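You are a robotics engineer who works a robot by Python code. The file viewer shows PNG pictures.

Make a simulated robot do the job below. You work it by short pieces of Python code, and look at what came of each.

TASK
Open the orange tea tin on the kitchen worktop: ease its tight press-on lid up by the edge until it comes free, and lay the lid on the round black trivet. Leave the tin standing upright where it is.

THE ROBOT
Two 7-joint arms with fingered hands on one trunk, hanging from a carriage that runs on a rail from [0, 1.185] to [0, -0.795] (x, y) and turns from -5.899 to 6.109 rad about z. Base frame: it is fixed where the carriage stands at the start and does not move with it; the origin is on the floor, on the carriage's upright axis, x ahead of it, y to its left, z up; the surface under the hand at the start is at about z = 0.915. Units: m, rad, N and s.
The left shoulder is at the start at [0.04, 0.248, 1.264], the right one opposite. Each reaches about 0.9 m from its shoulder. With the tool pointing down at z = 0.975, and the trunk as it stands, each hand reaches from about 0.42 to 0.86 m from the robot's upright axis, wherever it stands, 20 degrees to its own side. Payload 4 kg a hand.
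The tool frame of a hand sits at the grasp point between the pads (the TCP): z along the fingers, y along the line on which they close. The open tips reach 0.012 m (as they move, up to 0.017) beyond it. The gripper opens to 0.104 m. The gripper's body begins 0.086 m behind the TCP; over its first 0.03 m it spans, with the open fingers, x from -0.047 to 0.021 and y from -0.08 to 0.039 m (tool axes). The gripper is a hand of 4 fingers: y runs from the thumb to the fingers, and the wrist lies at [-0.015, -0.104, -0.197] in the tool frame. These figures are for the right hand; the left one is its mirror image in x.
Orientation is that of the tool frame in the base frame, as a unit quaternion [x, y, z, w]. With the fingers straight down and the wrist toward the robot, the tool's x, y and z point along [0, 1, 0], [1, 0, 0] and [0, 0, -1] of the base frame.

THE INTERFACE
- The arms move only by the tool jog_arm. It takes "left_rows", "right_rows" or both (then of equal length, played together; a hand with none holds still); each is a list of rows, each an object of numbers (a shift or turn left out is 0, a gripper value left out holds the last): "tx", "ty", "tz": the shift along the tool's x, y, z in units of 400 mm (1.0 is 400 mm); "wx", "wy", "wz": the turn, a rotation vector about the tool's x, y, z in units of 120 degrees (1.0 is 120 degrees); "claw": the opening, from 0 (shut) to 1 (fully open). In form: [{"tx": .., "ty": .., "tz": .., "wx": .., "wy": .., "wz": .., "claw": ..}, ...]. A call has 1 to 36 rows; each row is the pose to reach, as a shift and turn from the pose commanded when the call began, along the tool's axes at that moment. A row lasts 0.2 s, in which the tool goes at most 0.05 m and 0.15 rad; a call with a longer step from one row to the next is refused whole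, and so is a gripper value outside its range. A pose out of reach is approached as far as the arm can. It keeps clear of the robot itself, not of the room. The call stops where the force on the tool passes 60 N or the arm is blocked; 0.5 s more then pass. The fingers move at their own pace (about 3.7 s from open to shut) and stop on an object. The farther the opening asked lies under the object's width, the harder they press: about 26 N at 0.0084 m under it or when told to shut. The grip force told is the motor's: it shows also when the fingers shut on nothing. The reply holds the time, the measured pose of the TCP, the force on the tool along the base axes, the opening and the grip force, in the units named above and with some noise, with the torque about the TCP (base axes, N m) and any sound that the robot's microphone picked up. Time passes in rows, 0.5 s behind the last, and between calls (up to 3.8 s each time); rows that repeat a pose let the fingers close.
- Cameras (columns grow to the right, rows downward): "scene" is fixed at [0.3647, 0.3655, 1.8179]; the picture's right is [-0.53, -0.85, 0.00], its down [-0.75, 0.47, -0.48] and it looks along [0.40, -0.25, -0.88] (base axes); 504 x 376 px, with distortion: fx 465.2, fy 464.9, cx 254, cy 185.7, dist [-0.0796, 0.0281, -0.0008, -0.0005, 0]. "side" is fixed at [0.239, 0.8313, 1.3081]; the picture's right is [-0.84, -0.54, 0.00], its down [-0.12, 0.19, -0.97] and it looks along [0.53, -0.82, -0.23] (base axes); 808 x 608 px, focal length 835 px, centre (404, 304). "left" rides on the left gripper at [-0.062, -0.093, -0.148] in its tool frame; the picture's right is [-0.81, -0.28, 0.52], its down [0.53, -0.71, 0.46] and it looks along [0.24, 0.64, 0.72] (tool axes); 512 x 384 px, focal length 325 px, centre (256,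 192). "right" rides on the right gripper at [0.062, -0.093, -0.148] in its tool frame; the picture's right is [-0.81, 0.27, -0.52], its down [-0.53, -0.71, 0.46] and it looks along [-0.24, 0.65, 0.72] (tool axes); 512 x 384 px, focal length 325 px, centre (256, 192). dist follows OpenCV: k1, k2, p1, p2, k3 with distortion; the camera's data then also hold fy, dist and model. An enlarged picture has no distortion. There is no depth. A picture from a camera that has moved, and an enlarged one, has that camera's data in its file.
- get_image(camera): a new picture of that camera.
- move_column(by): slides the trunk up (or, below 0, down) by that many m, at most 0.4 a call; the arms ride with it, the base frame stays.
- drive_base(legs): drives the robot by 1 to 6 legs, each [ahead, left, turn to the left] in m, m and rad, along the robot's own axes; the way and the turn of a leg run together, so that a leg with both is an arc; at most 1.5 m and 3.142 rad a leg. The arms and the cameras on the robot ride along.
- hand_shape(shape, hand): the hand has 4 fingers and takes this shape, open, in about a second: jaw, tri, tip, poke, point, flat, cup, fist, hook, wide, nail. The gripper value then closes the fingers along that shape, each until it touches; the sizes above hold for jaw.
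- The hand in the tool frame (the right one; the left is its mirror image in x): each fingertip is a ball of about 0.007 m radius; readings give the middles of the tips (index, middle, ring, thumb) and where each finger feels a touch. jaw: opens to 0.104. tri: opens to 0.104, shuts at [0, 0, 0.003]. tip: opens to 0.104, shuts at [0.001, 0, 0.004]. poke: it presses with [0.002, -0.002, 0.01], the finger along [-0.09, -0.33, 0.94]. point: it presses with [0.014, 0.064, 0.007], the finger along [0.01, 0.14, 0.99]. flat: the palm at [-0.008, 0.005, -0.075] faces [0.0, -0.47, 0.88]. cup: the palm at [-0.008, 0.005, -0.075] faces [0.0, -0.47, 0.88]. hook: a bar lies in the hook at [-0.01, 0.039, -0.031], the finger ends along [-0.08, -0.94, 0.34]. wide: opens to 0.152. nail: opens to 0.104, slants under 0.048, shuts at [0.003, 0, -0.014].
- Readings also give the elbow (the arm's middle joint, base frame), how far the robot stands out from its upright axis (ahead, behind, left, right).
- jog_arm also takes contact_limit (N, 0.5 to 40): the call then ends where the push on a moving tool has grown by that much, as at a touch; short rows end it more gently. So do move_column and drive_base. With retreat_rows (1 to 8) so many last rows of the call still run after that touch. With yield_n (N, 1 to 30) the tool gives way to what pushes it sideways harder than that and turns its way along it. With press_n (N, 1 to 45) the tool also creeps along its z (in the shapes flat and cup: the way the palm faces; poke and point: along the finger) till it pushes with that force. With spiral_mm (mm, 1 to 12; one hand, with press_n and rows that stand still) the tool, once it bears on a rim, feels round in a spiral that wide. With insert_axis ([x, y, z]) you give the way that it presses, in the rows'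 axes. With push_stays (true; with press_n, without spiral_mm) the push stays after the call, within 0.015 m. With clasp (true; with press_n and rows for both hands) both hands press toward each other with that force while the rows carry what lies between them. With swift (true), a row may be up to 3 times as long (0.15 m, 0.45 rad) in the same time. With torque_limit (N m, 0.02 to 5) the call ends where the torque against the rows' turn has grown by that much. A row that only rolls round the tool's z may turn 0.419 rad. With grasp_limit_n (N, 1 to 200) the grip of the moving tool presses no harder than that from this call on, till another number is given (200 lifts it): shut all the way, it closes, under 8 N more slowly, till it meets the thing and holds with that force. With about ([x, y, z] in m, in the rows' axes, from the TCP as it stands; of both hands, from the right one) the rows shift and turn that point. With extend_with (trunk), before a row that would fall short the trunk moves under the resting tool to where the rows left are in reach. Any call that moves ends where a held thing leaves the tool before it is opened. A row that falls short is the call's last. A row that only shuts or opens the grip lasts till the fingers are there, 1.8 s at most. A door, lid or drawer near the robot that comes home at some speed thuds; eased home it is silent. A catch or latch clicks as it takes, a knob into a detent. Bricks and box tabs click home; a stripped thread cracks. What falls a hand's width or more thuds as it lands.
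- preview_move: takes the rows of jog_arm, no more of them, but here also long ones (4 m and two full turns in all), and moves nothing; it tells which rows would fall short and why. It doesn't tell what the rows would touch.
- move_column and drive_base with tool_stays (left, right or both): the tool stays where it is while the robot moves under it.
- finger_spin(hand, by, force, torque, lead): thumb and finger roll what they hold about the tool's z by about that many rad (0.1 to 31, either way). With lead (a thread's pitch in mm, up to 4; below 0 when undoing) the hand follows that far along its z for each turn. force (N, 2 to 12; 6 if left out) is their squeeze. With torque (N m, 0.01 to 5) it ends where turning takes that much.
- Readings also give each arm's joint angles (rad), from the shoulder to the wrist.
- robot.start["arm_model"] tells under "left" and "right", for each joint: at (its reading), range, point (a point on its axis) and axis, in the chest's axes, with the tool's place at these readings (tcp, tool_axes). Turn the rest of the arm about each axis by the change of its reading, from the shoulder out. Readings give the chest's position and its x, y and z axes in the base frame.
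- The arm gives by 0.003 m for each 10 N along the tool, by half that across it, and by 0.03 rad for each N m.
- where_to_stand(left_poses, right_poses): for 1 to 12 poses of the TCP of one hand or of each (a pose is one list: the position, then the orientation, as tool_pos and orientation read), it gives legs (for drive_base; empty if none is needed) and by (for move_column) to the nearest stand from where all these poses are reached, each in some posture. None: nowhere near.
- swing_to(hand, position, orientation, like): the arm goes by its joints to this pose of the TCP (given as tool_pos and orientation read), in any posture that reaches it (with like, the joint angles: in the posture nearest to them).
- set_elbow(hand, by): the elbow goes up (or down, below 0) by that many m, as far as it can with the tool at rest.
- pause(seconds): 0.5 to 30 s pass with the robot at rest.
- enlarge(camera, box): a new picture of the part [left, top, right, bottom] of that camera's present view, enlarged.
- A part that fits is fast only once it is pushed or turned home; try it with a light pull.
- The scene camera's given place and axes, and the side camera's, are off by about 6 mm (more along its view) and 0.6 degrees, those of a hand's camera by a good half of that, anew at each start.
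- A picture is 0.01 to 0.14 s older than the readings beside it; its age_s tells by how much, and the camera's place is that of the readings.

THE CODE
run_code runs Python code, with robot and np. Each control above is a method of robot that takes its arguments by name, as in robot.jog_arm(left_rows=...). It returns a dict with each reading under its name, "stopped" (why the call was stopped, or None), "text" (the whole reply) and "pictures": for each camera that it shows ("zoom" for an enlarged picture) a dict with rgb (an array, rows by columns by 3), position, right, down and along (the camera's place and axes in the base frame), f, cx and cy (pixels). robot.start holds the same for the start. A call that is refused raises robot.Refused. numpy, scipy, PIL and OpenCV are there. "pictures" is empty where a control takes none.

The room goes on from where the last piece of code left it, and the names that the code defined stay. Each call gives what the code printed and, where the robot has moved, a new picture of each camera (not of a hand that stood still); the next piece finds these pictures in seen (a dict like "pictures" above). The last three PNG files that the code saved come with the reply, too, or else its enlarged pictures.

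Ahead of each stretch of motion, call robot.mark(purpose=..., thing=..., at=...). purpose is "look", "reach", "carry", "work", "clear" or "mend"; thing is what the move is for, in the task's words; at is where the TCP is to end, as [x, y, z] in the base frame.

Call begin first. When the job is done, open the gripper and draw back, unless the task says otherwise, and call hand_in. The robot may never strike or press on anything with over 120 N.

Request:
begin()

```text
The code runs in /workdir/runs/start0.
clock: 0.0
left_tool_pos: [0.41, 0.3997, 1.233]
left_orientation: [0.707, 0.707, 0.0, 0.0]
left_wrist_force: [0.3, -0.1, -0.1]
left_moment: [0.0, 0.01, -0.05]
left_opening: 0.1035
left_gripper_force: 0.1
left_shape: jaw
left_fingertips: [[-0.0061, 0.0578, 0.0027], [0.0111, 0.0592, 0.0041], [0.0277, 0.06, 0.0002], [0.0, -0.0593, 0.0022]]
left_joint angles: [0.173, 1.335, 0.487, 2.229, 1.407, -1.7, 0.538]
left_elbow: [0.0759, 0.5685, 1.2084]
right_tool_pos: [0.6338, 0.0074, 1.1724]
right_orientation: [0.707, 0.707, -0.001, 0.0]
right_wrist_force: [1.1, -0.3, 0.4]
right_moment: [0.01, 0.01, -0.04]
right_opening: 0.1034
right_gripper_force: 0.1
right_shape: jaw
right_fingertips: [[0.0063, 0.0582, 0.003], [-0.0113, 0.0593, 0.0043], [-0.0284, 0.0592, -0.0003], [0.0007, -0.0585, 0.0018]]
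right_joint angles: [1.47, 0.222, -1.14, 1.407, -2.321, 1.63, -2.143]
right_elbow: [0.3621, -0.2929, 1.2441]
trunk travel left (down, up): [-0.546, 0.217]
robot x, y, heading: [0.0018, -0.0023, -0.004]
stands out: [0.71, 0.094, 0.643, 0.37]
chest position: [-0.0005, 0.0003, 1.2633]
chest axes: [[1.0, 0.0, 0.0], [0.0, 1.0, 0.0], [0.0, 0.0, 1.0]]
at 0 s; pictures: scene, right, left, side
```

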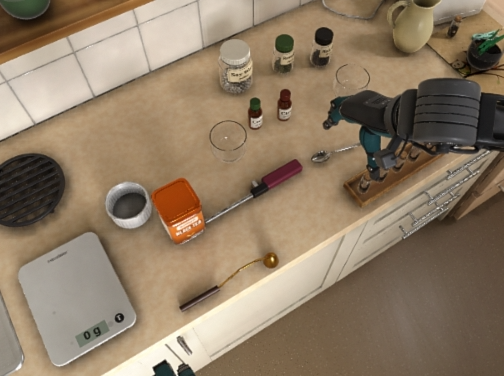

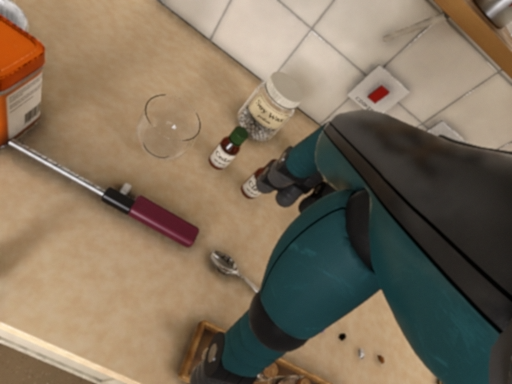

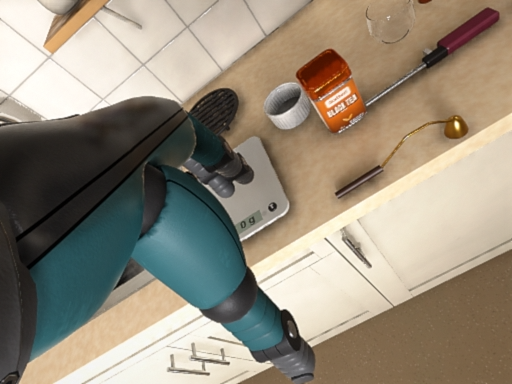

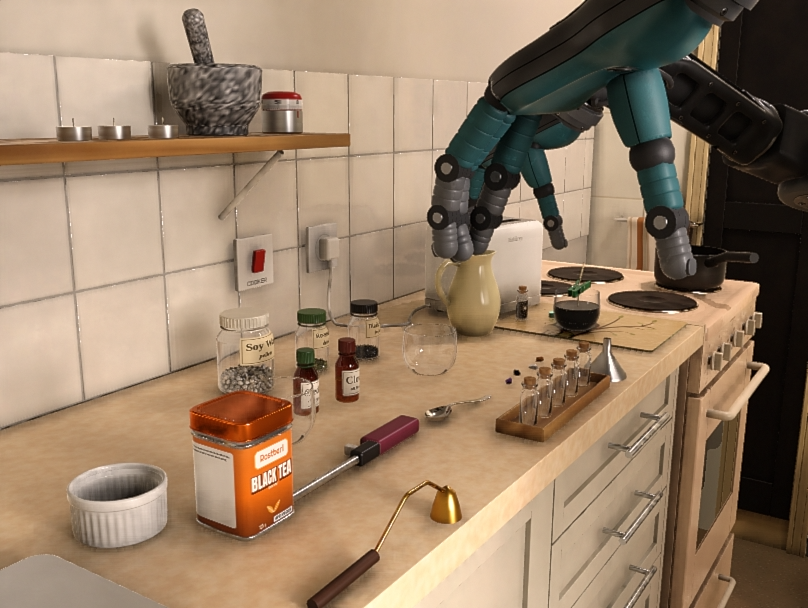

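```python
from PIL import Image
import json
print(robot.start.keys())
for k,v in robot.start['pictures'].items():
    print(k,{a:(b if a!='rgb' else b.shape) for a,b in v.items()})
print(json.dumps(robot.start['arm_model'],default=str))
Z={}
def zoom(cam,box,name):
    r=robot.enlarge(camera=cam,box=box)
    p=r['pictures']['zoom']; Z[name]=p
    Image.fromarray(np.array(p['rgb']).astype(np.uint8)).save(name+'.png')
    print(name,{a:(b if a!='rgb' else np.array(b).shape) for a,b in p.items()})
    return p
zoom('side',[160,370,340,550],'s1');zoom('scene',[130,160,230,260],'c1');zoom('left',[280,40,380,140],'l1')
```

```text
dict_keys(['stopped', 'text', 'clock', 'left_tool_pos', 'left_orientation', 'left_wrist_force', 'left_moment', 'left_opening', 'left_gripper_force', 'left_shape', 'left_fingertips', 'left_joint angles', 'left_elbow', 'right_tool_pos', 'right_orientation', 'right_wrist_force', 'right_moment', 'right_opening', 'right_gripper_force', 'right_shape', 'right_fingertips', 'right_joint angles', 'right_elbow', 'trunk travel left (down, up)', 'robot x, y, heading', 'stands out', 'chest position', 'chest axes', 'pictures', 'arm_model'])
scene {'position': array([0.3647, 0.3655, 1.8179]), 'right': array([-0.531 , -0.8474,  0.    ]), 'down': array([-0.7454,  0.4671, -0.4756]), 'along': array([ 0.403 , -0.2526, -0.8797]), 'f': 465.2, 'cx': 254.0, 'cy': 185.7, 'fy': 464.9, 'dist': array([-0.0796,  0.0281, -0.0008, -0.0005,  0.    ]), 'model': 'radial', 'age_s': 0.024, 'rgb': (376, 504, 3)}
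right {'position': array([0.5416, 0.0692, 1.3209]), 'right': array([ 0.2748, -0.8106,  0.5171]), 'down': array([-0.7149, -0.5319, -0.4539]), 'along': array([ 0.643 , -0.2449, -0.7257]), 'f': 325.0, 'cx': 256.0, 'cy': 192.0, 'age_s': 0.043, 'rgb': (384, 512, 3)}
left {'position': array([0.3166, 0.3374, 1.3804]), 'right': array([-0.2755, -0.8114, -0.5155]), 'down': array([-0.7134,  0.532 , -0.4561]), 'along': array([ 0.6443,  0.2421, -0.7254]), 'f': 325.0, 'cx': 256.0, 'cy': 192.0, 'age_s': 0.051, 'rgb': (384, 512, 3)}
side {'position': array([0.239 , 0.8313, 1.3081]), 'right': array([-0.8393, -0.5437,  0.    ]), 'down': array([-0.1244,  0.192 , -0.9735]), 'along': array([ 0.5293, -0.817 , -0.2288]), 'f': 835.2, 'cx': 404.0, 'cy': 304.0, 'age_s': 0.022, 'rgb': (608, 808, 3)}
{"left": {"at": [0.17226, 1.33588, 0.48712, 2.22826, 1.40639, -1.6996, 0.53756], "range": [[-1.15192, 2.96706], [-0.40143, 2.56563], [-2.56563, 2.56563], [0.03491, 2.51327], [-2.86234, 2.86234], [-2.00713, 2.00713], [-3.00197, 3.00197]], "point": [[0.04, 0.1765, 0.0], [0.04, 0.2483, 0.0], [0.0439, 0.3429, -0.0223], [0.0773, 0.5672, -0.0559], [0.161, 0.5358, 0.019], [0.3051, 0.4143, 0.166], [0.3382, 0.4143, 0.1221]], "axis": [[0.0, -1.0, 0.0], [0.9852, 0.0, 0.1715], [-0.0399, -0.9725, 0.2293], [0.6086, -0.2057, -0.7664], [-0.6029, 0.5081, -0.6151], [-0.4093, -0.8588, -0.3081], [-0.6017, 0.0002, 0.7987]], "slides": [false, false, false, false, false, false, false], "tcp": [0.4095, 0.3993, -0.0313], "tool_axes": [[0.0003, 1.0, 0.0], [1.0, -0.0003, -0.0001], [-0.0001, 0.0, -1.0]]}, "right": {"at": [1.47009, 0.22131, -1.14057, 1.40604, -2.32129, 1.63084, -2.14379], "range": [[-1.15192, 2.96706], [-0.40143, 2.56563], [-2.56563, 2.56563], [0.03491, 2.51327], [-2.86234, 2.86234], [-2.00713, 2.00713], [-3.00197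, 3.00197]], "point": [[0.04, -0.1765, 0.0], [0.04, -0.2483, 0.0], [0.1345, -0.2696, -0.0095], [0.3624, -0.2922, -0.0196], [0.4352, -0.209, 0.0174], [0.53, -0.0086, 0.1067], [0.563, -0.0086, 0.0627]], "axis": [[0.0, -1.0, 0.0], [-0.1005, 0.0, -0.9949], [0.9707, -0.2195, -0.0981], [0.0002, -0.407, 0.9134], [0.3964, 0.8386, 0.3735], [-0.6715, 0.5423, -0.5049], [0.6011, 0.0002, -0.7992]], "slides": [false, false, false, false, false, false, false], "tcp": [0.6342, 0.0065, -0.0907], "tool_axes": [[0.0, 1.0, 0.0002], [1.0, 0.0, -0.001], [-0.001, 0.0002, -1.0]]}}
s1 {'position': array([0.239 , 0.8313, 1.3081]), 'right': array([-0.8393, -0.5437,  0.    ]), 'down': array([-0.1244,  0.192 , -0.9735]), 'along': array([ 0.5293, -0.817 , -0.2288]), 'f': 2821.2, 'cx': 924.2, 'cy': -222.9, 'age_s': 0.022, 'rgb': (608, 808, 3)}
c1 {'position': array([0.3647, 0.3655, 1.8179]), 'right': array([-0.531 , -0.8474,  0.    ]), 'down': array([-0.7454,  0.4671, -0.4756]), 'along': array([ 0.403 , -0.2526, -0.8797]), 'f': 1736.9, 'cx': 529.9, 'cy': 96.4, 'age_s': 0.024, 'rgb': (376, 504, 3)}
l1 {'position': array([0.3166, 0.3374, 1.3804]), 'right': array([-0.2755, -0.8114, -0.5155]), 'down': array([-0.7134,  0.532 , -0.4561]), 'along': array([ 0.6443,  0.2421, -0.7254]), 'f': 1248.0, 'cx': -28.2, 'cy': 583.7, 'age_s': 0.051, 'rgb': (384, 512, 3)}
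at 0 s; pictures: s1.png, c1.png, l1.png
```

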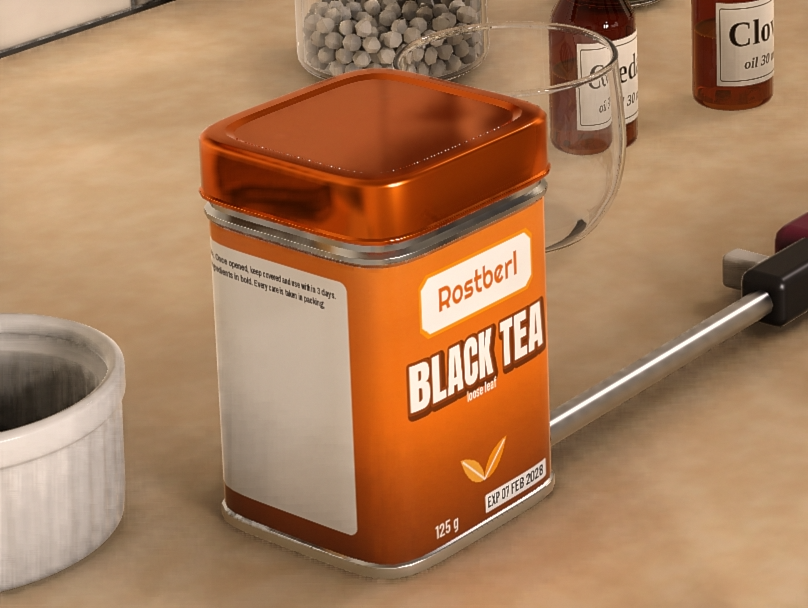

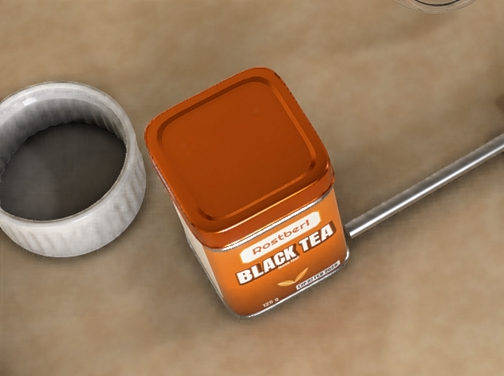

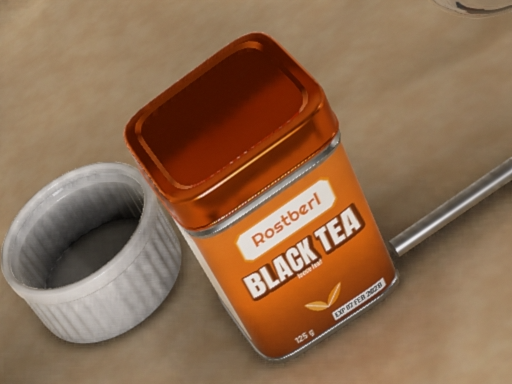

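```python
import cv2
from scipy.spatial.transform import Rotation as Rot
def ray(p,u,v):
    if 'dist' in p:
        K=np.array([[p['f'],0,p['cx']],[0,p.get('fy',p['f']),p['cy']],[0,0,1]])
        x,y=cv2.undistortPoints(np.array([[[u,v]]],float),K,np.array(p['dist']))[0,0]
    else:
        x=(u-p['cx'])/p['f'];y=(v-p['cy'])/p['f']
    d=np.array(p['right'])*x+np.array(p['down'])*y+np.array(p['along'])
    return np.array(p['position']),d/np.linalg.norm(d)
def onz(p,u,v,z):
    o,d=ray(p,u,v);return o+d*(z-o[2])/d[2]
def tri(*obs):
    A=np.zeros((3,3));b=np.zeros(3);R=[]
    for p,u,v in obs:
        o,d=ray(p,u,v);M=np.eye(3)-np.outer(d,d);A+=M;b+=M@o;R.append((o,M))
    x=np.linalg.solve(A,b)
    return x,[round(float(np.linalg.norm(M@(x-o))),4) for o,M in R]
def proj(p,X):
    X=np.atleast_2d(X)-np.array(p['position'])
    x=X@np.array(p['right']);y=X@np.array(p['down']);z=X@np.array(p['along'])
    x=x/z;y=y/z
    if 'dist' in p:
        k1,k2,p1,p2,k3=p['dist'];r2=x*x+y*y;s=1+k1*r2+k2*r2*r2
        x,y=x*s+2*p1*x*y+p2*(r2+2*x*x),y*s+p1*(r2+2*y*y)+2*p2*x*y
    return np.c_[x*p['f']+p['cx'],y*p.get('fy',p['f'])+p['cy']]
np.set_printoptions(precision=4,suppress=True)
print('lid centre',tri((Z['s1'],372,126),(Z['c1'],237,150),(Z['l1'],224,117)))
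print('leaf',tri((Z['s1'],484,482),(Z['c1'],288,286),(Z['l1'],330,308)))
print('125g',tri((Z['s1'],447,528),(Z['c1'],268,304),(Z['l1'],304,335)))
print('rost',tri((Z['s1'],477,284),(Z['c1'],279,241),(Z['l1'],286,222)))
zoom('right',[0,0,130,160],'r1');zoom('scene',[0,130,170,250],'c2');zoom('left',[170,60,330,180],'l2')
```

```text
lid centre (array([0.7822, 0.2771, 1.0247]), [0.0038, 0.0039, 0.0058])
leaf (array([0.7433, 0.28  , 0.927 ]), [0.0024, 0.0055, 0.0066])
125g (array([0.7439, 0.295 , 0.9195]), [0.0025, 0.0044, 0.0055])
rost (array([0.7433, 0.2791, 0.9873]), [0.0028, 0.004, 0.0052])
r1 {'position': array([0.5416, 0.0692, 1.3209]), 'right': array([ 0.2748, -0.8106,  0.5171]), 'down': array([-0.7149, -0.5319, -0.4539]), 'along': array([ 0.643 , -0.2449, -0.7257]), 'f': 780.0, 'cx': 614.4, 'cy': 460.8, 'age_s': 0.043, 'rgb': (384, 512, 3)}
c2 {'position': array([0.3647, 0.3655, 1.8179]), 'right': array([-0.531 , -0.8474,  0.    ]), 'down': array([-0.7454,  0.4671, -0.4756]), 'along': array([ 0.403 , -0.2526, -0.8797]), 'f': 1334.5, 'cx': 745.5, 'cy': 175.1, 'age_s': 0.024, 'rgb': (376, 504, 3)}
l2 {'position': array([0.3166, 0.3374, 1.3804]), 'right': array([-0.2755, -0.8114, -0.5155]), 'down': array([-0.7134,  0.532 , -0.4561]), 'along': array([ 0.6443,  0.2421, -0.7254]), 'f': 1040.0, 'cx': 275.2, 'cy': 422.4, 'age_s': 0.051, 'rgb': (384, 512, 3)}
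at 0 s; pictures: r1.png, c2.png, l2.png
```

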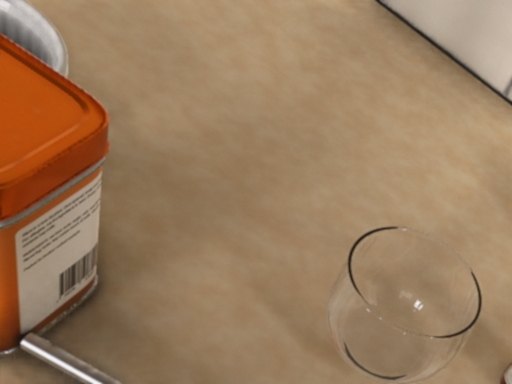

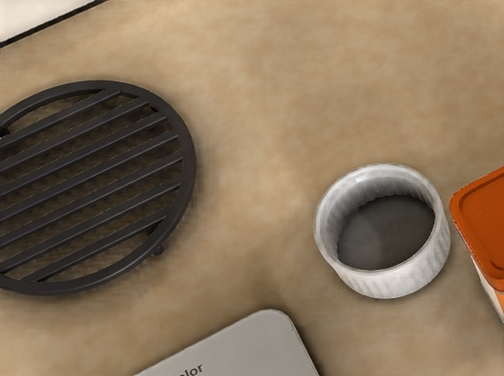

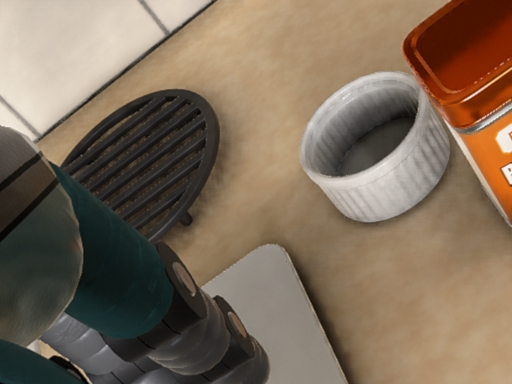

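```python
zoom('side',[270,290,530,490],'s2');zoom('scene',[200,85,340,205],'c3');zoom('right',[90,100,290,290],'r2')
```

```text
s2 {'position': array([0.239 , 0.8313, 1.3081]), 'right': array([-0.8393, -0.5437,  0.    ]), 'down': array([-0.1244,  0.192 , -0.9735]), 'along': array([ 0.5293, -0.817 , -0.2288]), 'f': 2539.1, 'cx': 416.2, 'cy': 42.6, 'age_s': 0.022, 'rgb': (608, 808, 3)}
c3 {'position': array([0.3647, 0.3655, 1.8179]), 'right': array([-0.531 , -0.8474,  0.    ]), 'down': array([-0.7454,  0.4671, -0.4756]), 'along': array([ 0.403 , -0.2526, -0.8797]), 'f': 1449.6, 'cx': 201.6, 'cy': 315.9, 'age_s': 0.024, 'rgb': (376, 504, 3)}
r2 {'position': array([0.5416, 0.0692, 1.3209]), 'right': array([ 0.2748, -0.8106,  0.5171]), 'down': array([-0.7149, -0.5319, -0.4539]), 'along': array([ 0.643 , -0.2449, -0.7257]), 'f': 656.8, 'cx': 389.4, 'cy': 185.9, 'age_s': 0.043, 'rgb': (384, 512, 3)}
at 0 s; pictures: s2.png, c3.png, r2.png
```

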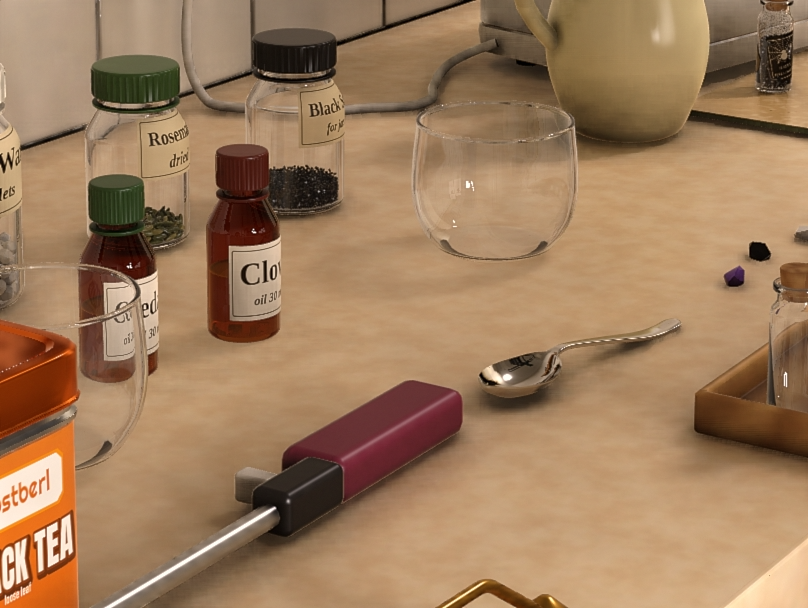

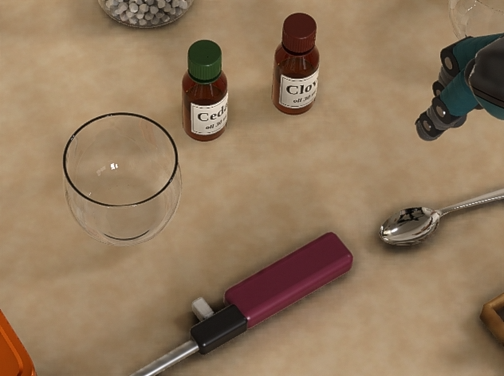

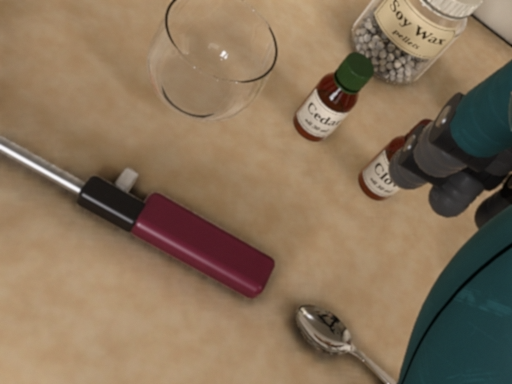

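```python
zoom('side',[280,460,480,608],'s3');zoom('scene',[165,230,295,325],'c4');zoom('left',[320,0,512,205],'l3')
```

```text
s3 {'position': array([0.239 , 0.8313, 1.3081]), 'right': array([-0.8393, -0.5437,  0.    ]), 'down': array([-0.1244,  0.192 , -0.9735]), 'along': array([ 0.5293, -0.817 , -0.2288]), 'f': 3374.3, 'cx': 501.0, 'cy': -620.2, 'age_s': 0.022, 'rgb': (608, 808, 3)}
c4 {'position': array([0.3647, 0.3655, 1.8179]), 'right': array([-0.531 , -0.8474,  0.    ]), 'down': array([-0.7454,  0.4671, -0.4756]), 'along': array([ 0.403 , -0.2526, -0.8797]), 'f': 1785.9, 'cx': 345.0, 'cy': -167.5, 'age_s': 0.024, 'rgb': (376, 504, 3)}
l3 {'position': array([0.3166, 0.3374, 1.3804]), 'right': array([-0.2755, -0.8114, -0.5155]), 'down': array([-0.7134,  0.532 , -0.4561]), 'along': array([ 0.6443,  0.2421, -0.7254]), 'f': 608.8, 'cx': 32.5, 'cy': 359.6, 'age_s': 0.051, 'rgb': (384, 512, 3)}
at 0 s; pictures: s3.png, c4.png, l3.png
```

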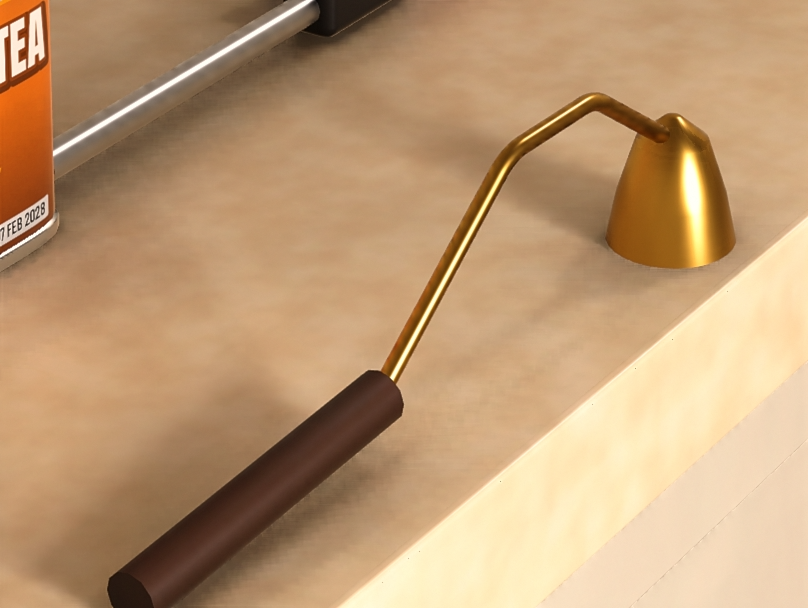

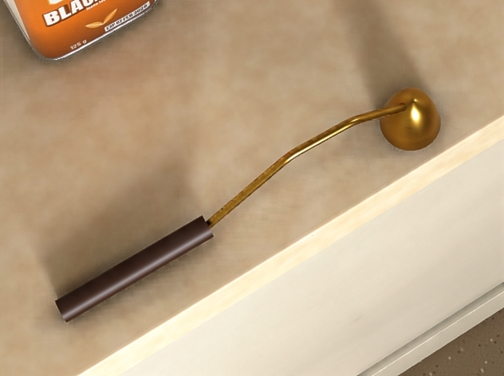

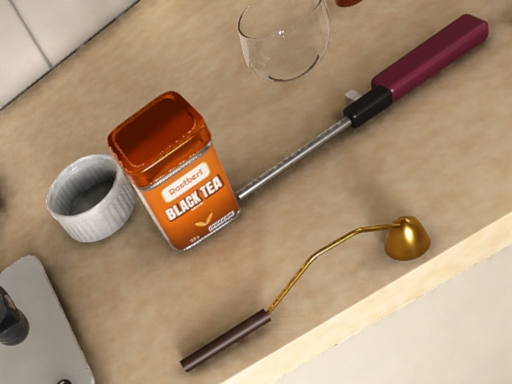

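```python
from scipy.optimize import least_squares
S=robot.start['pictures']
for k,n in (('side','s0'),('scene','c0'),('left','l0'),('right','r0')): Z[n]=S[k]
obs={
'lid':[('s1',372,126),('c1',237,150),('l1',224,117)],
'leaf':[('s1',484,482),('c1',288,286),('l1',330,308)],
'125':[('s1',447,528),('c1',268,304),('l1',304,335)],
'rost':[('s1',477,284),('c1',279,241),('l1',286,222)],
'gcap':[('s2',116,181),('c3',204,53),('r2',359,66)],
'rcap':[('s2',242,150),('c3',300,25)],
'rod':[('s2',274,516),('c3',195,346),('r2',81,188),('l3',349,121)],
'trig':[('s2',251,474),('c3',200,303),('r2',128,175),('l3',352,94)],
'hend':[('s2',437,388),('c3',343,245),('r2',265,278),('l3',479,19)],
'bell':[('s3',673,115),('c4',415,100),('l3',407,218)],
'hj':[('s3',388,385),('c4',209,225),('l3',268,314)],
'he':[('s3',130,594),('c4',61,311),('l3',184,367)],
'ram':[('c2',380,216),('l2',364,127),('s0',117.5,483)],
'glass':[('c3',121,160),('r1',414,282)],
}
cams=['s','c','l','r']
def corr(p,c):
    R=Rot.from_rotvec(c[3:]).as_matrix();q=dict(p)
    q['position']=np.array(p['position'])+c[:3]
    for k in('right','down','along'): q[k]=R@np.array(p[k])
    return q
names=list(obs)
X0=np.array([tri(*[(Z[n],u,v) for n,u,v in obs[k]])[0] for k in names])
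def res(x):
    C=x[:24].reshape(4,6);X=x[24:].reshape(-1,3);r=[]
    for k,P in zip(names,X):
        for n,u,v in obs[k]:
            p=corr(Z[n],C[cams.index(n[0])])
            e=(proj(p,P)[0]-[u,v])/p['f']*np.linalg.norm(P-p['position'])
            r+=list(e/0.0008)
    for i,c in enumerate(C):
        s=1 if i<2 else .55
        r+=list(c[:3]/(0.004*s))+list(c[3:]/(0.006*s))
    return np.array(r)
sol=least_squares(res,np.r_[np.zeros(24),X0.ravel()],loss='soft_l1')
C=sol.x[:24].reshape(4,6);X=sol.x[24:].reshape(-1,3)
print(C,sol.cost)
for k,P in zip(names,X):print(k,P)
def cz(n): return corr(Z[n],C[cams.index(n[0])])
```

```text
[[-0.0014 -0.0021 -0.0014 -0.0004  0.0038 -0.0017]
 [ 0.0027 -0.0033 -0.009   0.0003  0.0018 -0.0006]
 [-0.0034  0.0062  0.0015  0.0019 -0.0006 -0.0019]
 [ 0.0022 -0.0008  0.0003 -0.0016 -0.0014  0.0015]] 21.898590239835904
lid [0.7773 0.2785 1.0252]
leaf [0.7387 0.2808 0.9275]
125 [0.7393 0.2963 0.9203]
rost [0.7389 0.2805 0.9878]
gcap [0.916  0.0149 0.9957]
rcap [ 0.9011 -0.0563  0.9952]
rod [0.7554 0.1235 0.92  ]
trig [0.7786 0.1049 0.9245]
hend [ 0.7644 -0.0057  0.9262]
bell [0.6136 0.1654 0.9419]
hj [0.616  0.2862 0.9262]
he [0.62   0.369  0.9188]
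ram [0.8673 0.3567 0.9543]
glass [0.8779 0.1068 0.98  ]
at 0 s; pictures: none, as the robot has not moved
```

```python
def rsq(cx,cy,yaw,a,b,r,z,n=8):
    P=[]
    for i,(sx,sy) in enumerate(((1,1),(-1,1),(-1,-1),(1,-1))):
        for t in np.linspace(0,np.pi/2,n)+i*np.pi/2:
            P.append([sx*(a-r)+r*np.cos(t),sy*(b-r)+r*np.sin(t)])
    P=np.array(P);c,s=np.cos(yaw),np.sin(yaw)
    P=P@np.array([[c,s],[-s,c]])+[cx,cy]
    return np.c_[P,np.full(len(P),z)]
def over(p,curves,name,sc=1):
    im=np.array(p['rgb']).astype(np.uint8).copy()
    im=cv2.resize(im,None,fx=sc,fy=sc,interpolation=cv2.INTER_CUBIC)
    for c in curves:
        uv=(proj(p,c)+.5)*sc-.5
        if len(uv)==1: cv2.circle(im,tuple(int(a) for a in uv[0]),3,(0,255,0),-1)
        else: cv2.polylines(im,[np.round(uv*16).astype(np.int32)],True,(0,255,255),1,cv2.LINE_AA,4)
    Image.fromarray(im).save(name+'.png')
for uv in [(148,122),(255,68),(284,82),(329,163),(323,184),(220,233),(190,224),(146,145)]:
    print(uv,onz(cz('c1'),*uv,1.026))
T=[0.777,0.279,0.0]
cur=[rsq(*T,.039,.039,.013,1.026),rsq(*T,.040,.040,.013,1.007),rsq(*T,.039,.039,.013,0.912)]
over(cz('s1'),cur,'o1');over(cz('c1'),cur,'o2',2);over(cz('l1'),cur,'o3',2)
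```

```text
(148, 122) [0.8147 0.3098 1.026 ]
(255, 68) [0.8138 0.249  1.026 ]
(284, 82) [0.7985 0.2403 1.026 ]
(329, 163) [0.7456 0.2431 1.026 ]
(323, 184) [0.737  0.2513 1.026 ]
(220, 233) [0.7405 0.307  1.026 ]
(190, 224) [0.7527 0.3173 1.026 ]
(146, 145) [0.8035 0.3164 1.026 ]
at 0 s; pictures: o1.png, o2.png, o3.png
```

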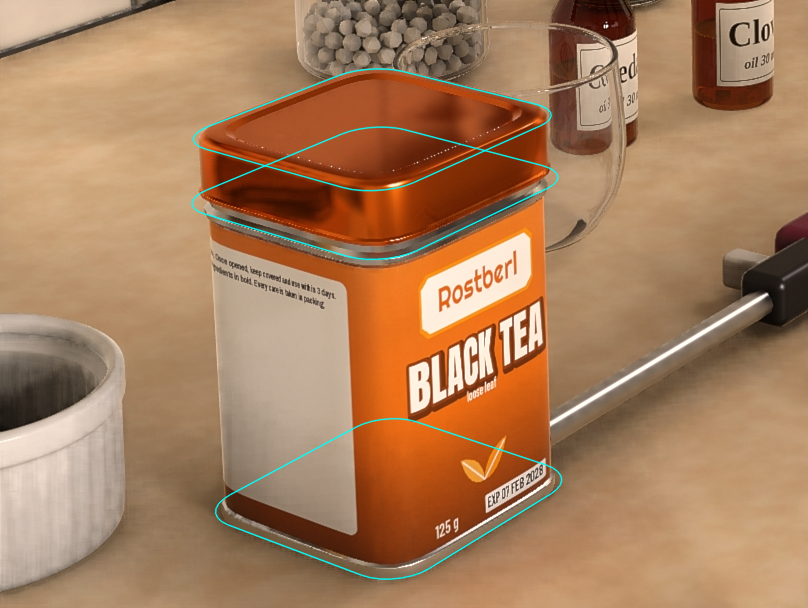

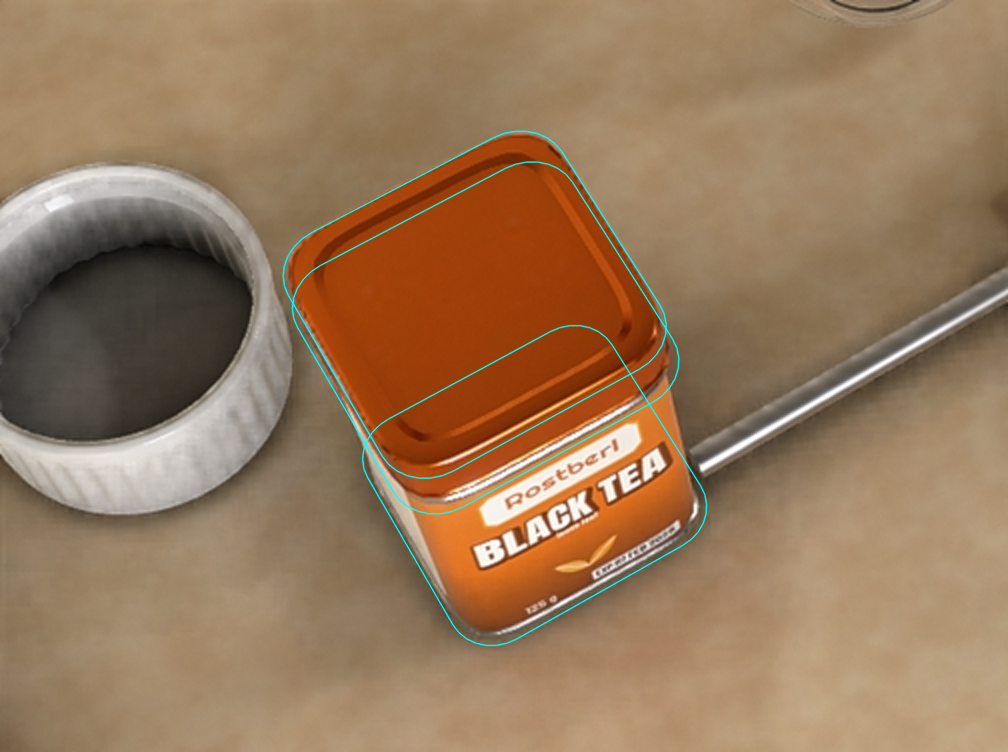

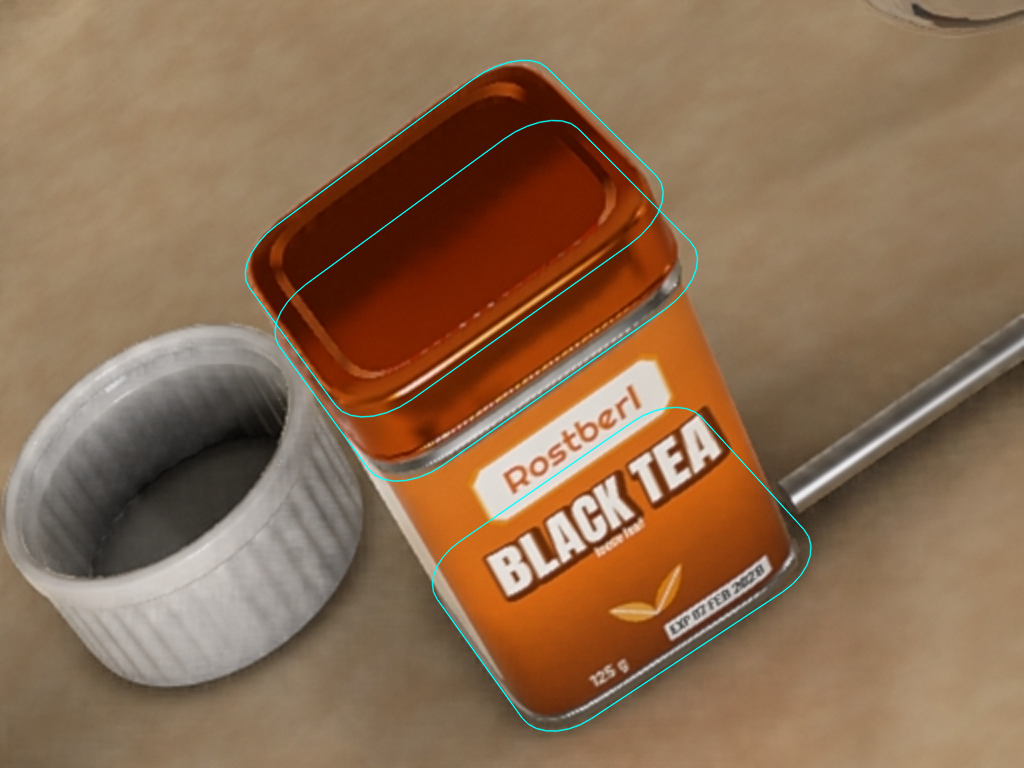

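```python
def circ(cx,cy,r,z,n=48):
    t=np.linspace(0,2*np.pi,n,endpoint=False);return np.c_[cx+r*np.cos(t),cy+r*np.sin(t),np.full(n,z)]
pc=[(0,111),(50,88),(100,80),(150,92),(183,121),(196,165),(185,205),(150,250),(100,279),(45,291)]
pl=[(62,165),(100,120),(140,96),(175,89),(205,99),(219,128),(210,165),(185,205)]
for z in (0.92,0.93,0.94):
    for n,pp in(('c2',pc),('l2',pl)):
        P=np.array([onz(cz(n),*uv,z)[:2] for uv in pp])
        s=least_squares(lambda x:np.linalg.norm(P-x[:2],axis=1)-x[2],[1,.5,.08]);print(z,n,s.x)
print('foot',tri((cz('c2'),160,250),(cz('l2'),187,220)))
print('wall',onz(cz('c0'),0,142,.913),onz(cz('c0'),200,49,.913))
print('edge',onz(cz('c4'),80,372,.913),onz(cz('c4'),500,116,.913))
# shelf front edge
for x in(.95,.98,1.0,1.02,1.05):
    out=[]
    for n,uv in(('s0',(0,146)),('s0',(349,135)),('c0',(0,51)),('c0',(130,0)),('l0',(53,53)),('l0',(108,0)),('r0',(505,72))):
        o,d=ray(cz(n),*uv);out.append((o+d*(x-o[0])/d[0])[1:])
    print(x,np.array(out).round(3).tolist())
zoom('side',[400,0,808,306],'s4')
```

```text
0.92 c2 [1.0384 0.5408 0.091 ]
0.92 l2 [1.0415 0.5429 0.092 ]
0.93 c2 [1.0309 0.5388 0.09  ]
0.93 l2 [1.0257 0.5385 0.09  ]
0.94 c2 [1.0233 0.5368 0.089 ]
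0.94 l2 [1.01   0.5342 0.088 ]
foot (array([0.9517, 0.5064, 0.9139]), [0.0009, 0.0009])
wall [1.1925 0.5502 0.913 ] [1.1957 0.0087 0.913 ]
edge [0.5904 0.3748 0.913 ] [0.5893 0.1261 0.913 ]
0.95 [[0.389, 1.271], [-0.133, 1.267], [0.415, 1.341], [0.216, 1.336], [0.638, 1.265], [0.501, 1.264], [-0.174, 1.263]]
0.98 [[0.37, 1.269], [-0.173, 1.265], [0.418, 1.317], [0.208, 1.312], [0.652, 1.259], [0.509, 1.259], [-0.192, 1.259]]
1.0 [[0.358, 1.268], [-0.2, 1.264], [0.419, 1.301], [0.203, 1.296], [0.662, 1.255], [0.514, 1.255], [-0.204, 1.256]]
1.02 [[0.346, 1.267], [-0.227, 1.263], [0.421, 1.285], [0.198, 1.279], [0.671, 1.252], [0.519, 1.252], [-0.216, 1.253]]
1.05 [[0.327, 1.266], [-0.268, 1.262], [0.424, 1.261], [0.191, 1.255], [0.685, 1.246], [0.526, 1.246], [-0.234, 1.249]]
s4 {'position': array([0.239 , 0.8313, 1.3081]), 'right': array([-0.8393, -0.5437,  0.    ]), 'down': array([-0.1244,  0.192 , -0.9735]), 'along': array([ 0.5293, -0.817 , -0.2288]), 'f': 1654.1, 'cx': 7.9, 'cy': 602.0, 'age_s': 0.022, 'rgb': (608, 808, 3)}
at 0 s; pictures: s4.png
```

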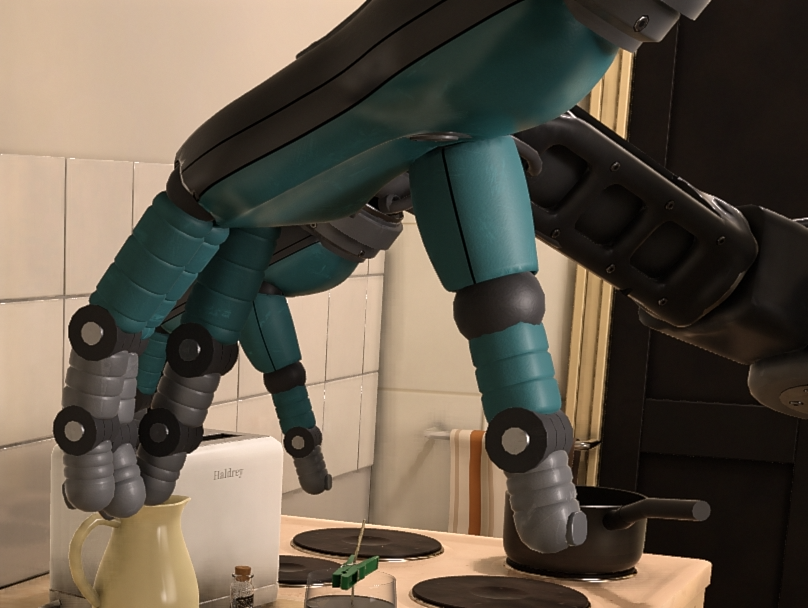

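```python
R0=Rot.from_matrix(np.array([[0,1,0],[1,0,0],[0,0,-1]]).T)
def Rx(d):return Rot.from_euler('x',d,degrees=True)
def Ry(d):return Rot.from_euler('y',d,degrees=True)
def Rz(d):return Rot.from_euler('z',d,degrees=True)
RR=Rx(60)*R0; RL=Rx(-6)*R0
print(RR.as_matrix(),RL.as_matrix())
def pose(p,R):return [float(a) for a in list(p)+list(R.as_quat())]
r=robot.where_to_stand(left_poses=[pose([.778,.273,1.022],RL),pose([.778,.273,1.08],RL)],right_poses=[pose([.778,.268,.96],RR),pose([.778,.2,1.0],RR)]);print(r['text'])
for x in(1.0,1.015,1.03):
  for pt in(0,4,8):
    r=robot.where_to_stand(left_poses=[pose([x,.54,.945],Ry(-pt)*RL)]);print(x,pt,r['text'])
AM=robot.start['arm_model']
def fk(side,q):
    m=AM[side];R=np.eye(3);t=np.zeros(3);pts=[]
    for i in range(7):
        p=np.array(m['point'][i]);a=np.array(m['axis'][i]);a=a/np.linalg.norm(a)
        pts.append(R@p+t)
        Ri=Rot.from_rotvec(a*(q[i]-m['at'][i])).as_matrix()
        t=t+R@(p-Ri@p);R=R@Ri
    return R@np.array(m['tcp'])+t,R@np.array(m['tool_axes']).T,np.array(pts)
def ik(side,p,R,chest,q0):
    Rc=Rot.from_euler('z',chest[3]).as_matrix();c=np.array(chest[:3])
    pc=Rc.T@(np.array(p)-c);Rt=Rc.T@R.as_matrix();rg=np.array(AM[side]['range'])
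    def f(q):
        a,b,_=fk(side,q);return np.r_[(a-pc)*10,Rot.from_matrix(b@Rt.T).as_rotvec()*2,(q-q0)*.01]
    s=least_squares(f,np.clip(q0,rg[:,0]+1e-3,rg[:,1]-1e-3),bounds=(rg[:,0],rg[:,1]))
    a,b,pts=fk(side,s.x);return s.x,np.linalg.norm(a-pc),pts@Rc.T+c
for ch in([0,.2,1.15,0],[0,.22,1.16,0],[0,.2,1.13,0]):
    for sd,p,R in(('left',[.778,.273,1.022],RL),('left',[.778,.273,1.07],RL),('right',[.778,.268,.96],RR)):
        q,e,pts=ik(sd,p,R,ch,np.array(AM[sd]['at']));print(ch,sd,q.round(2),round(e,4),pts[3],pts[5],np.linalg.norm(pts[5]-pts[1]).round(3))
```

```text
[[ 0.     1.     0.   ]
 [ 0.5    0.     0.866]
 [ 0.866  0.    -0.5  ]] [[ 0.      1.      0.    ]
 [ 0.9945  0.     -0.1045]
 [-0.1045  0.     -0.9945]]
legs: None
by: None
1.0 0 legs: None
by: None
1.0 4 legs: [[0.0, 0.525, 0.0], [0.0, 0.0, -1.571]]
by: -0.1
1.0 8 legs: [[0.0, 0.45, 0.0], [0.0, 0.0, -1.047]]
by: -0.1
1.015 0 legs: None
by: None
1.015 4 legs: None
by: None
1.015 8 legs: [[0.0, 0.525, 0.0], [0.0, 0.0, -1.571]]
by: -0.1
1.03 0 legs: None
by: None
1.03 4 legs: None
by: None
1.03 8 legs: None
by: None
[0, 0.2, 1.15, 0] left [ 1.35 -0.01 -0.58  0.74  0.44 -1.34  0.44] 0.0 [0.3619 0.429  1.1031] [0.6735 0.3085 1.2166] 0.652
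[0, 0.2, 1.15, 0] left [ 1.45 -0.03 -0.57  0.67  0.46 -1.38  0.42] 0.0 [0.3646 0.4219 1.1373] [0.6735 0.3085 1.2646] 0.659
[0, 0.2, 1.15, 0] right [ 1.12  0.01 -0.66  0.69 -1.87  0.69 -2.66] 0.0 [ 0.3425 -0.0313  1.0298] [0.6736 0.0896 1.0456] 0.657
[0, 0.22, 1.16, 0] left [ 1.35 -0.05 -0.59  0.7   0.42 -1.31  0.46] 0.0 [0.3609 0.4358 1.1136] [0.6735 0.3085 1.2166] 0.656
[0, 0.22, 1.16, 0] left [ 1.45 -0.07 -0.58  0.63  0.45 -1.35  0.44] 0.0 [0.3633 0.4291 1.1474] [0.6735 0.3085 1.2646] 0.662
[0, 0.22, 1.16, 0] right [ 1.09  0.04 -0.63  0.72 -1.85  0.71 -2.7 ] 0.0 [ 0.3394 -0.0227  1.0313] [0.6736 0.0896 1.0456] 0.655
[0, 0.2, 1.13, 0] left [ 1.39 -0.02 -0.58  0.72  0.45 -1.36  0.43] 0.0 [0.3635 0.4266 1.0965] [0.6735 0.3085 1.2166] 0.655
[0, 0.2, 1.13, 0] left [ 1.5  -0.04 -0.56  0.62  0.47 -1.39  0.41] 0.0 [0.3644 0.4175 1.1338] [0.6735 0.3085 1.2646] 0.663
[0, 0.2, 1.13, 0] right [ 1.14  0.02 -0.67  0.73 -1.89  0.71 -2.61] 0.0 [ 0.345  -0.0352  1.0156] [0.6736 0.0896 1.0456] 0.654
at 0 s; pictures: scene, side
```

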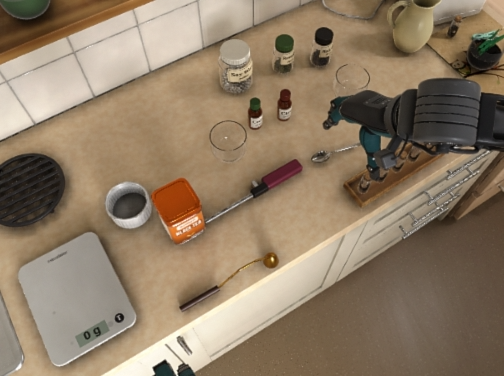

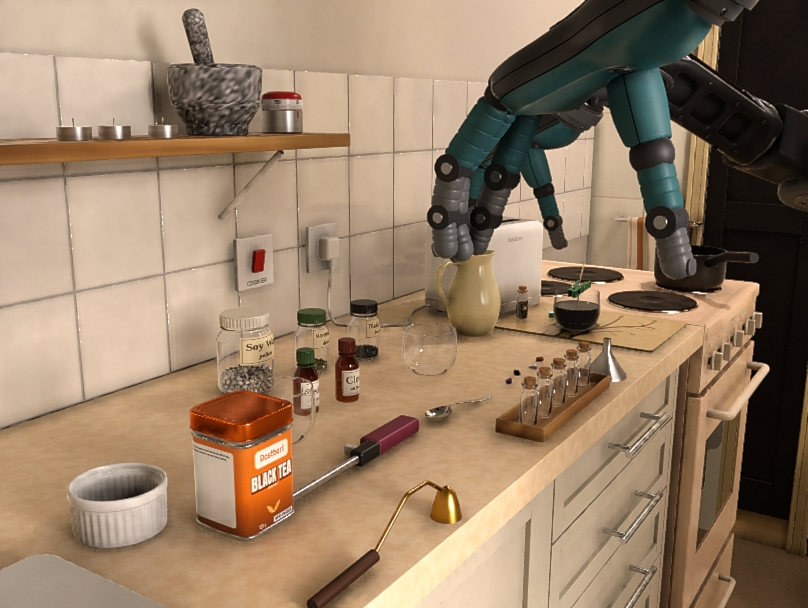

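```python
last=robot.start
def cur(side,r=None):
    r=r or last
    return np.array(r[side+'_tool_pos']),Rot.from_quat(r[side+'_orientation'])
def mkrow(p0,R0_,p,R,claw=None):
    t=R0_.inv().apply(np.array(p)-p0)/0.4;w=(R0_.inv()*R).as_rotvec()/np.radians(120)
    d=dict(zip(('tx','ty','tz','wx','wy','wz'),[float(a) for a in np.r_[t,w]]))
    if claw is not None:d['claw']=float(claw)
    return d
p0,Q0=cur('right')
for x in(.78,.79,.80,.81,.815,.82,.83):
    r=robot.preview_move(right_rows=[mkrow(p0,Q0,[x,-.233,1.066],R0)]);print(x,x-.144,r['text'])
for x in(.778,.77,.76,.75):
    r=robot.where_to_stand(left_poses=[pose([x,.273,1.022],RL)],right_poses=[pose([x,.268,.96],RR)]);print(x,r['text'])
```

```text
0.78 0.636 every row is in reach
right fingertips at the last pose, as now bent (base frame): [[0.839, -0.228, 1.064], [0.84, -0.245, 1.062], [0.84, -0.262, 1.066], [0.722, -0.234, 1.064]]
0.79 0.646 every row is in reach
right fingertips at the last pose, as now bent (base frame): [[0.849, -0.228, 1.063], [0.85, -0.245, 1.062], [0.85, -0.262, 1.066], [0.732, -0.234, 1.064]]
0.8 0.656 every row is in reach
right fingertips at the last pose, as now bent (base frame): [[0.859, -0.228, 1.063], [0.86, -0.245, 1.062], [0.86, -0.262, 1.066], [0.742, -0.234, 1.064]]
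0.81 0.666 every row is in reach
right fingertips at the last pose, as now bent (base frame): [[0.869, -0.228, 1.063], [0.87, -0.245, 1.062], [0.87, -0.262, 1.066], [0.752, -0.234, 1.064]]
0.815 0.6709999999999999 every row is in reach
right fingertips at the last pose, as now bent (base frame): [[0.874, -0.228, 1.063], [0.875, -0.245, 1.062], [0.875, -0.262, 1.066], [0.757, -0.234, 1.064]]
0.82 0.6759999999999999 every row is in reach
right fingertips at the last pose, as now bent (base frame): [[0.879, -0.228, 1.063], [0.88, -0.245, 1.062], [0.88, -0.262, 1.066], [0.762, -0.234, 1.064]]
0.83 0.6859999999999999 right hand would fall short: row 1 (row 1: joint 7 at its end (1 is at the shoulder); short by 0.012 m and 0.0 rad; no clear posture reaches the last pose from here; it does with the tool turned by [0.367, -0.367, 0.0] rad about the base axes; with extend_with the robot looks for a place from which the rows are in reach)
right fingertips at the last pose, as now bent (base frame): [[0.889, -0.228, 1.063], [0.89, -0.245, 1.062], [0.89, -0.262, 1.066], [0.772, -0.234, 1.064]]
0.778 legs: None
by: None
0.77 legs: None
by: None
0.76 legs: [[0.0, 0.225, 0.0]]
by: -0.1
0.75 legs: [[0.0, 0.225, 0.0]]
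by: -0.1
at 0 s; pictures: scene, side
```

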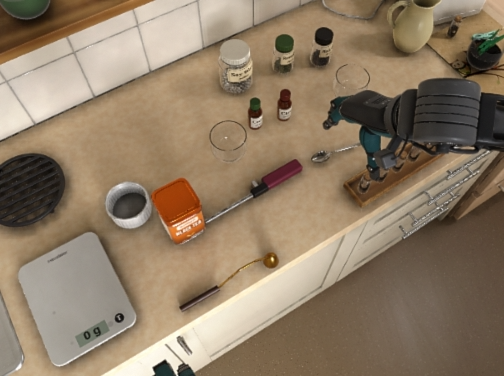

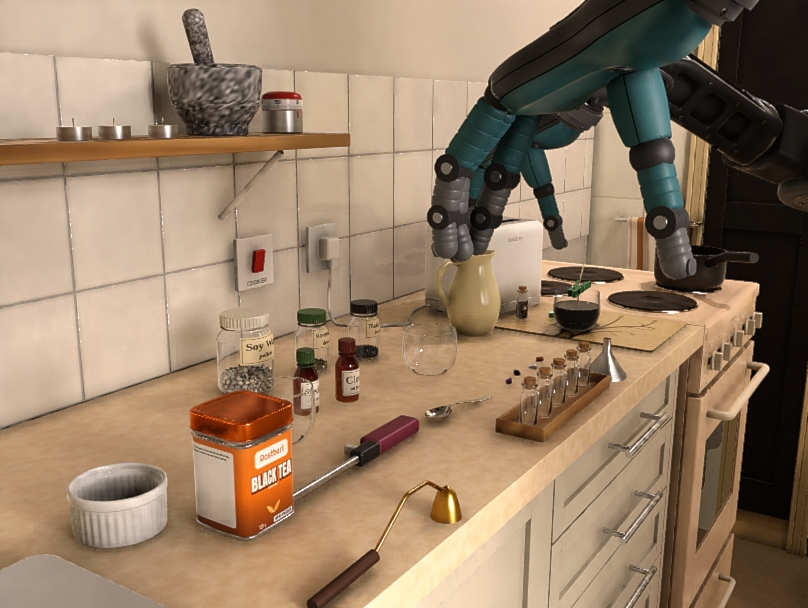

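```python
def show(r,keys=('tool_pos','orientation','wrist_force','moment','opening','gripper_force')):
    global last
    last=r;print(r['text'])
robot.mark(purpose='reach',thing='orange tea tin',at=[0.634,0.227,1.072])
r=robot.move_column(by=-0.10);print(r['stopped'])
r=robot.drive_base(legs=[[0,0.22,0]]);show(r)
```

```text
None
clock: 3.9
left_tool_pos: [0.412, 0.6193, 1.1329]
left_orientation: [0.709, 0.705, 0.0, 0.0]
left_wrist_force: [-0.5, 0.5, -0.5]
left_moment: [-0.01, -0.05, 0.02]
left_opening: 0.1035
left_gripper_force: 0.0
left_shape: jaw
left_fingertips: [[-0.0061, 0.0578, 0.0027], [0.0111, 0.0592, 0.0041], [0.0277, 0.06, 0.0002], [0.0, -0.0593, 0.0022]]
left_joint angles: [0.168, 1.339, 0.49, 2.229, 1.408, -1.696, 0.539]
left_elbow: [0.0807, 0.7872, 1.1097]
right_tool_pos: [0.6342, 0.2268, 1.0742]
right_orientation: [0.708, 0.706, 0.0, 0.0]
right_wrist_force: [-0.4, -1.2, 0.6]
right_moment: [-0.02, -0.03, 0.0]
right_opening: 0.1034
right_gripper_force: 0.0
right_shape: jaw
right_fingertips: [[0.0063, 0.0582, 0.003], [-0.0113, 0.0593, 0.0043], [-0.0284, 0.0592, -0.0003], [0.0007, -0.0585, 0.0018]]
right_joint angles: [1.473, 0.222, -1.145, 1.405, -2.318, 1.628, -2.142]
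right_elbow: [0.3608, -0.0701, 1.1462]
trunk travel left (down, up): [-0.446, 0.317]
robot x, y, heading: [-0.0004, 0.2254, -0.007]
stands out: [0.71, 0.094, 0.643, 0.37]
chest position: [0.0005, 0.2236, 1.1641]
chest axes: [[1.0, -0.0043, 0.0], [0.0043, 1.0, 0.0002], [0.0, -0.0002, 1.0]]
at 4 s; pictures: scene, right, left, side
```

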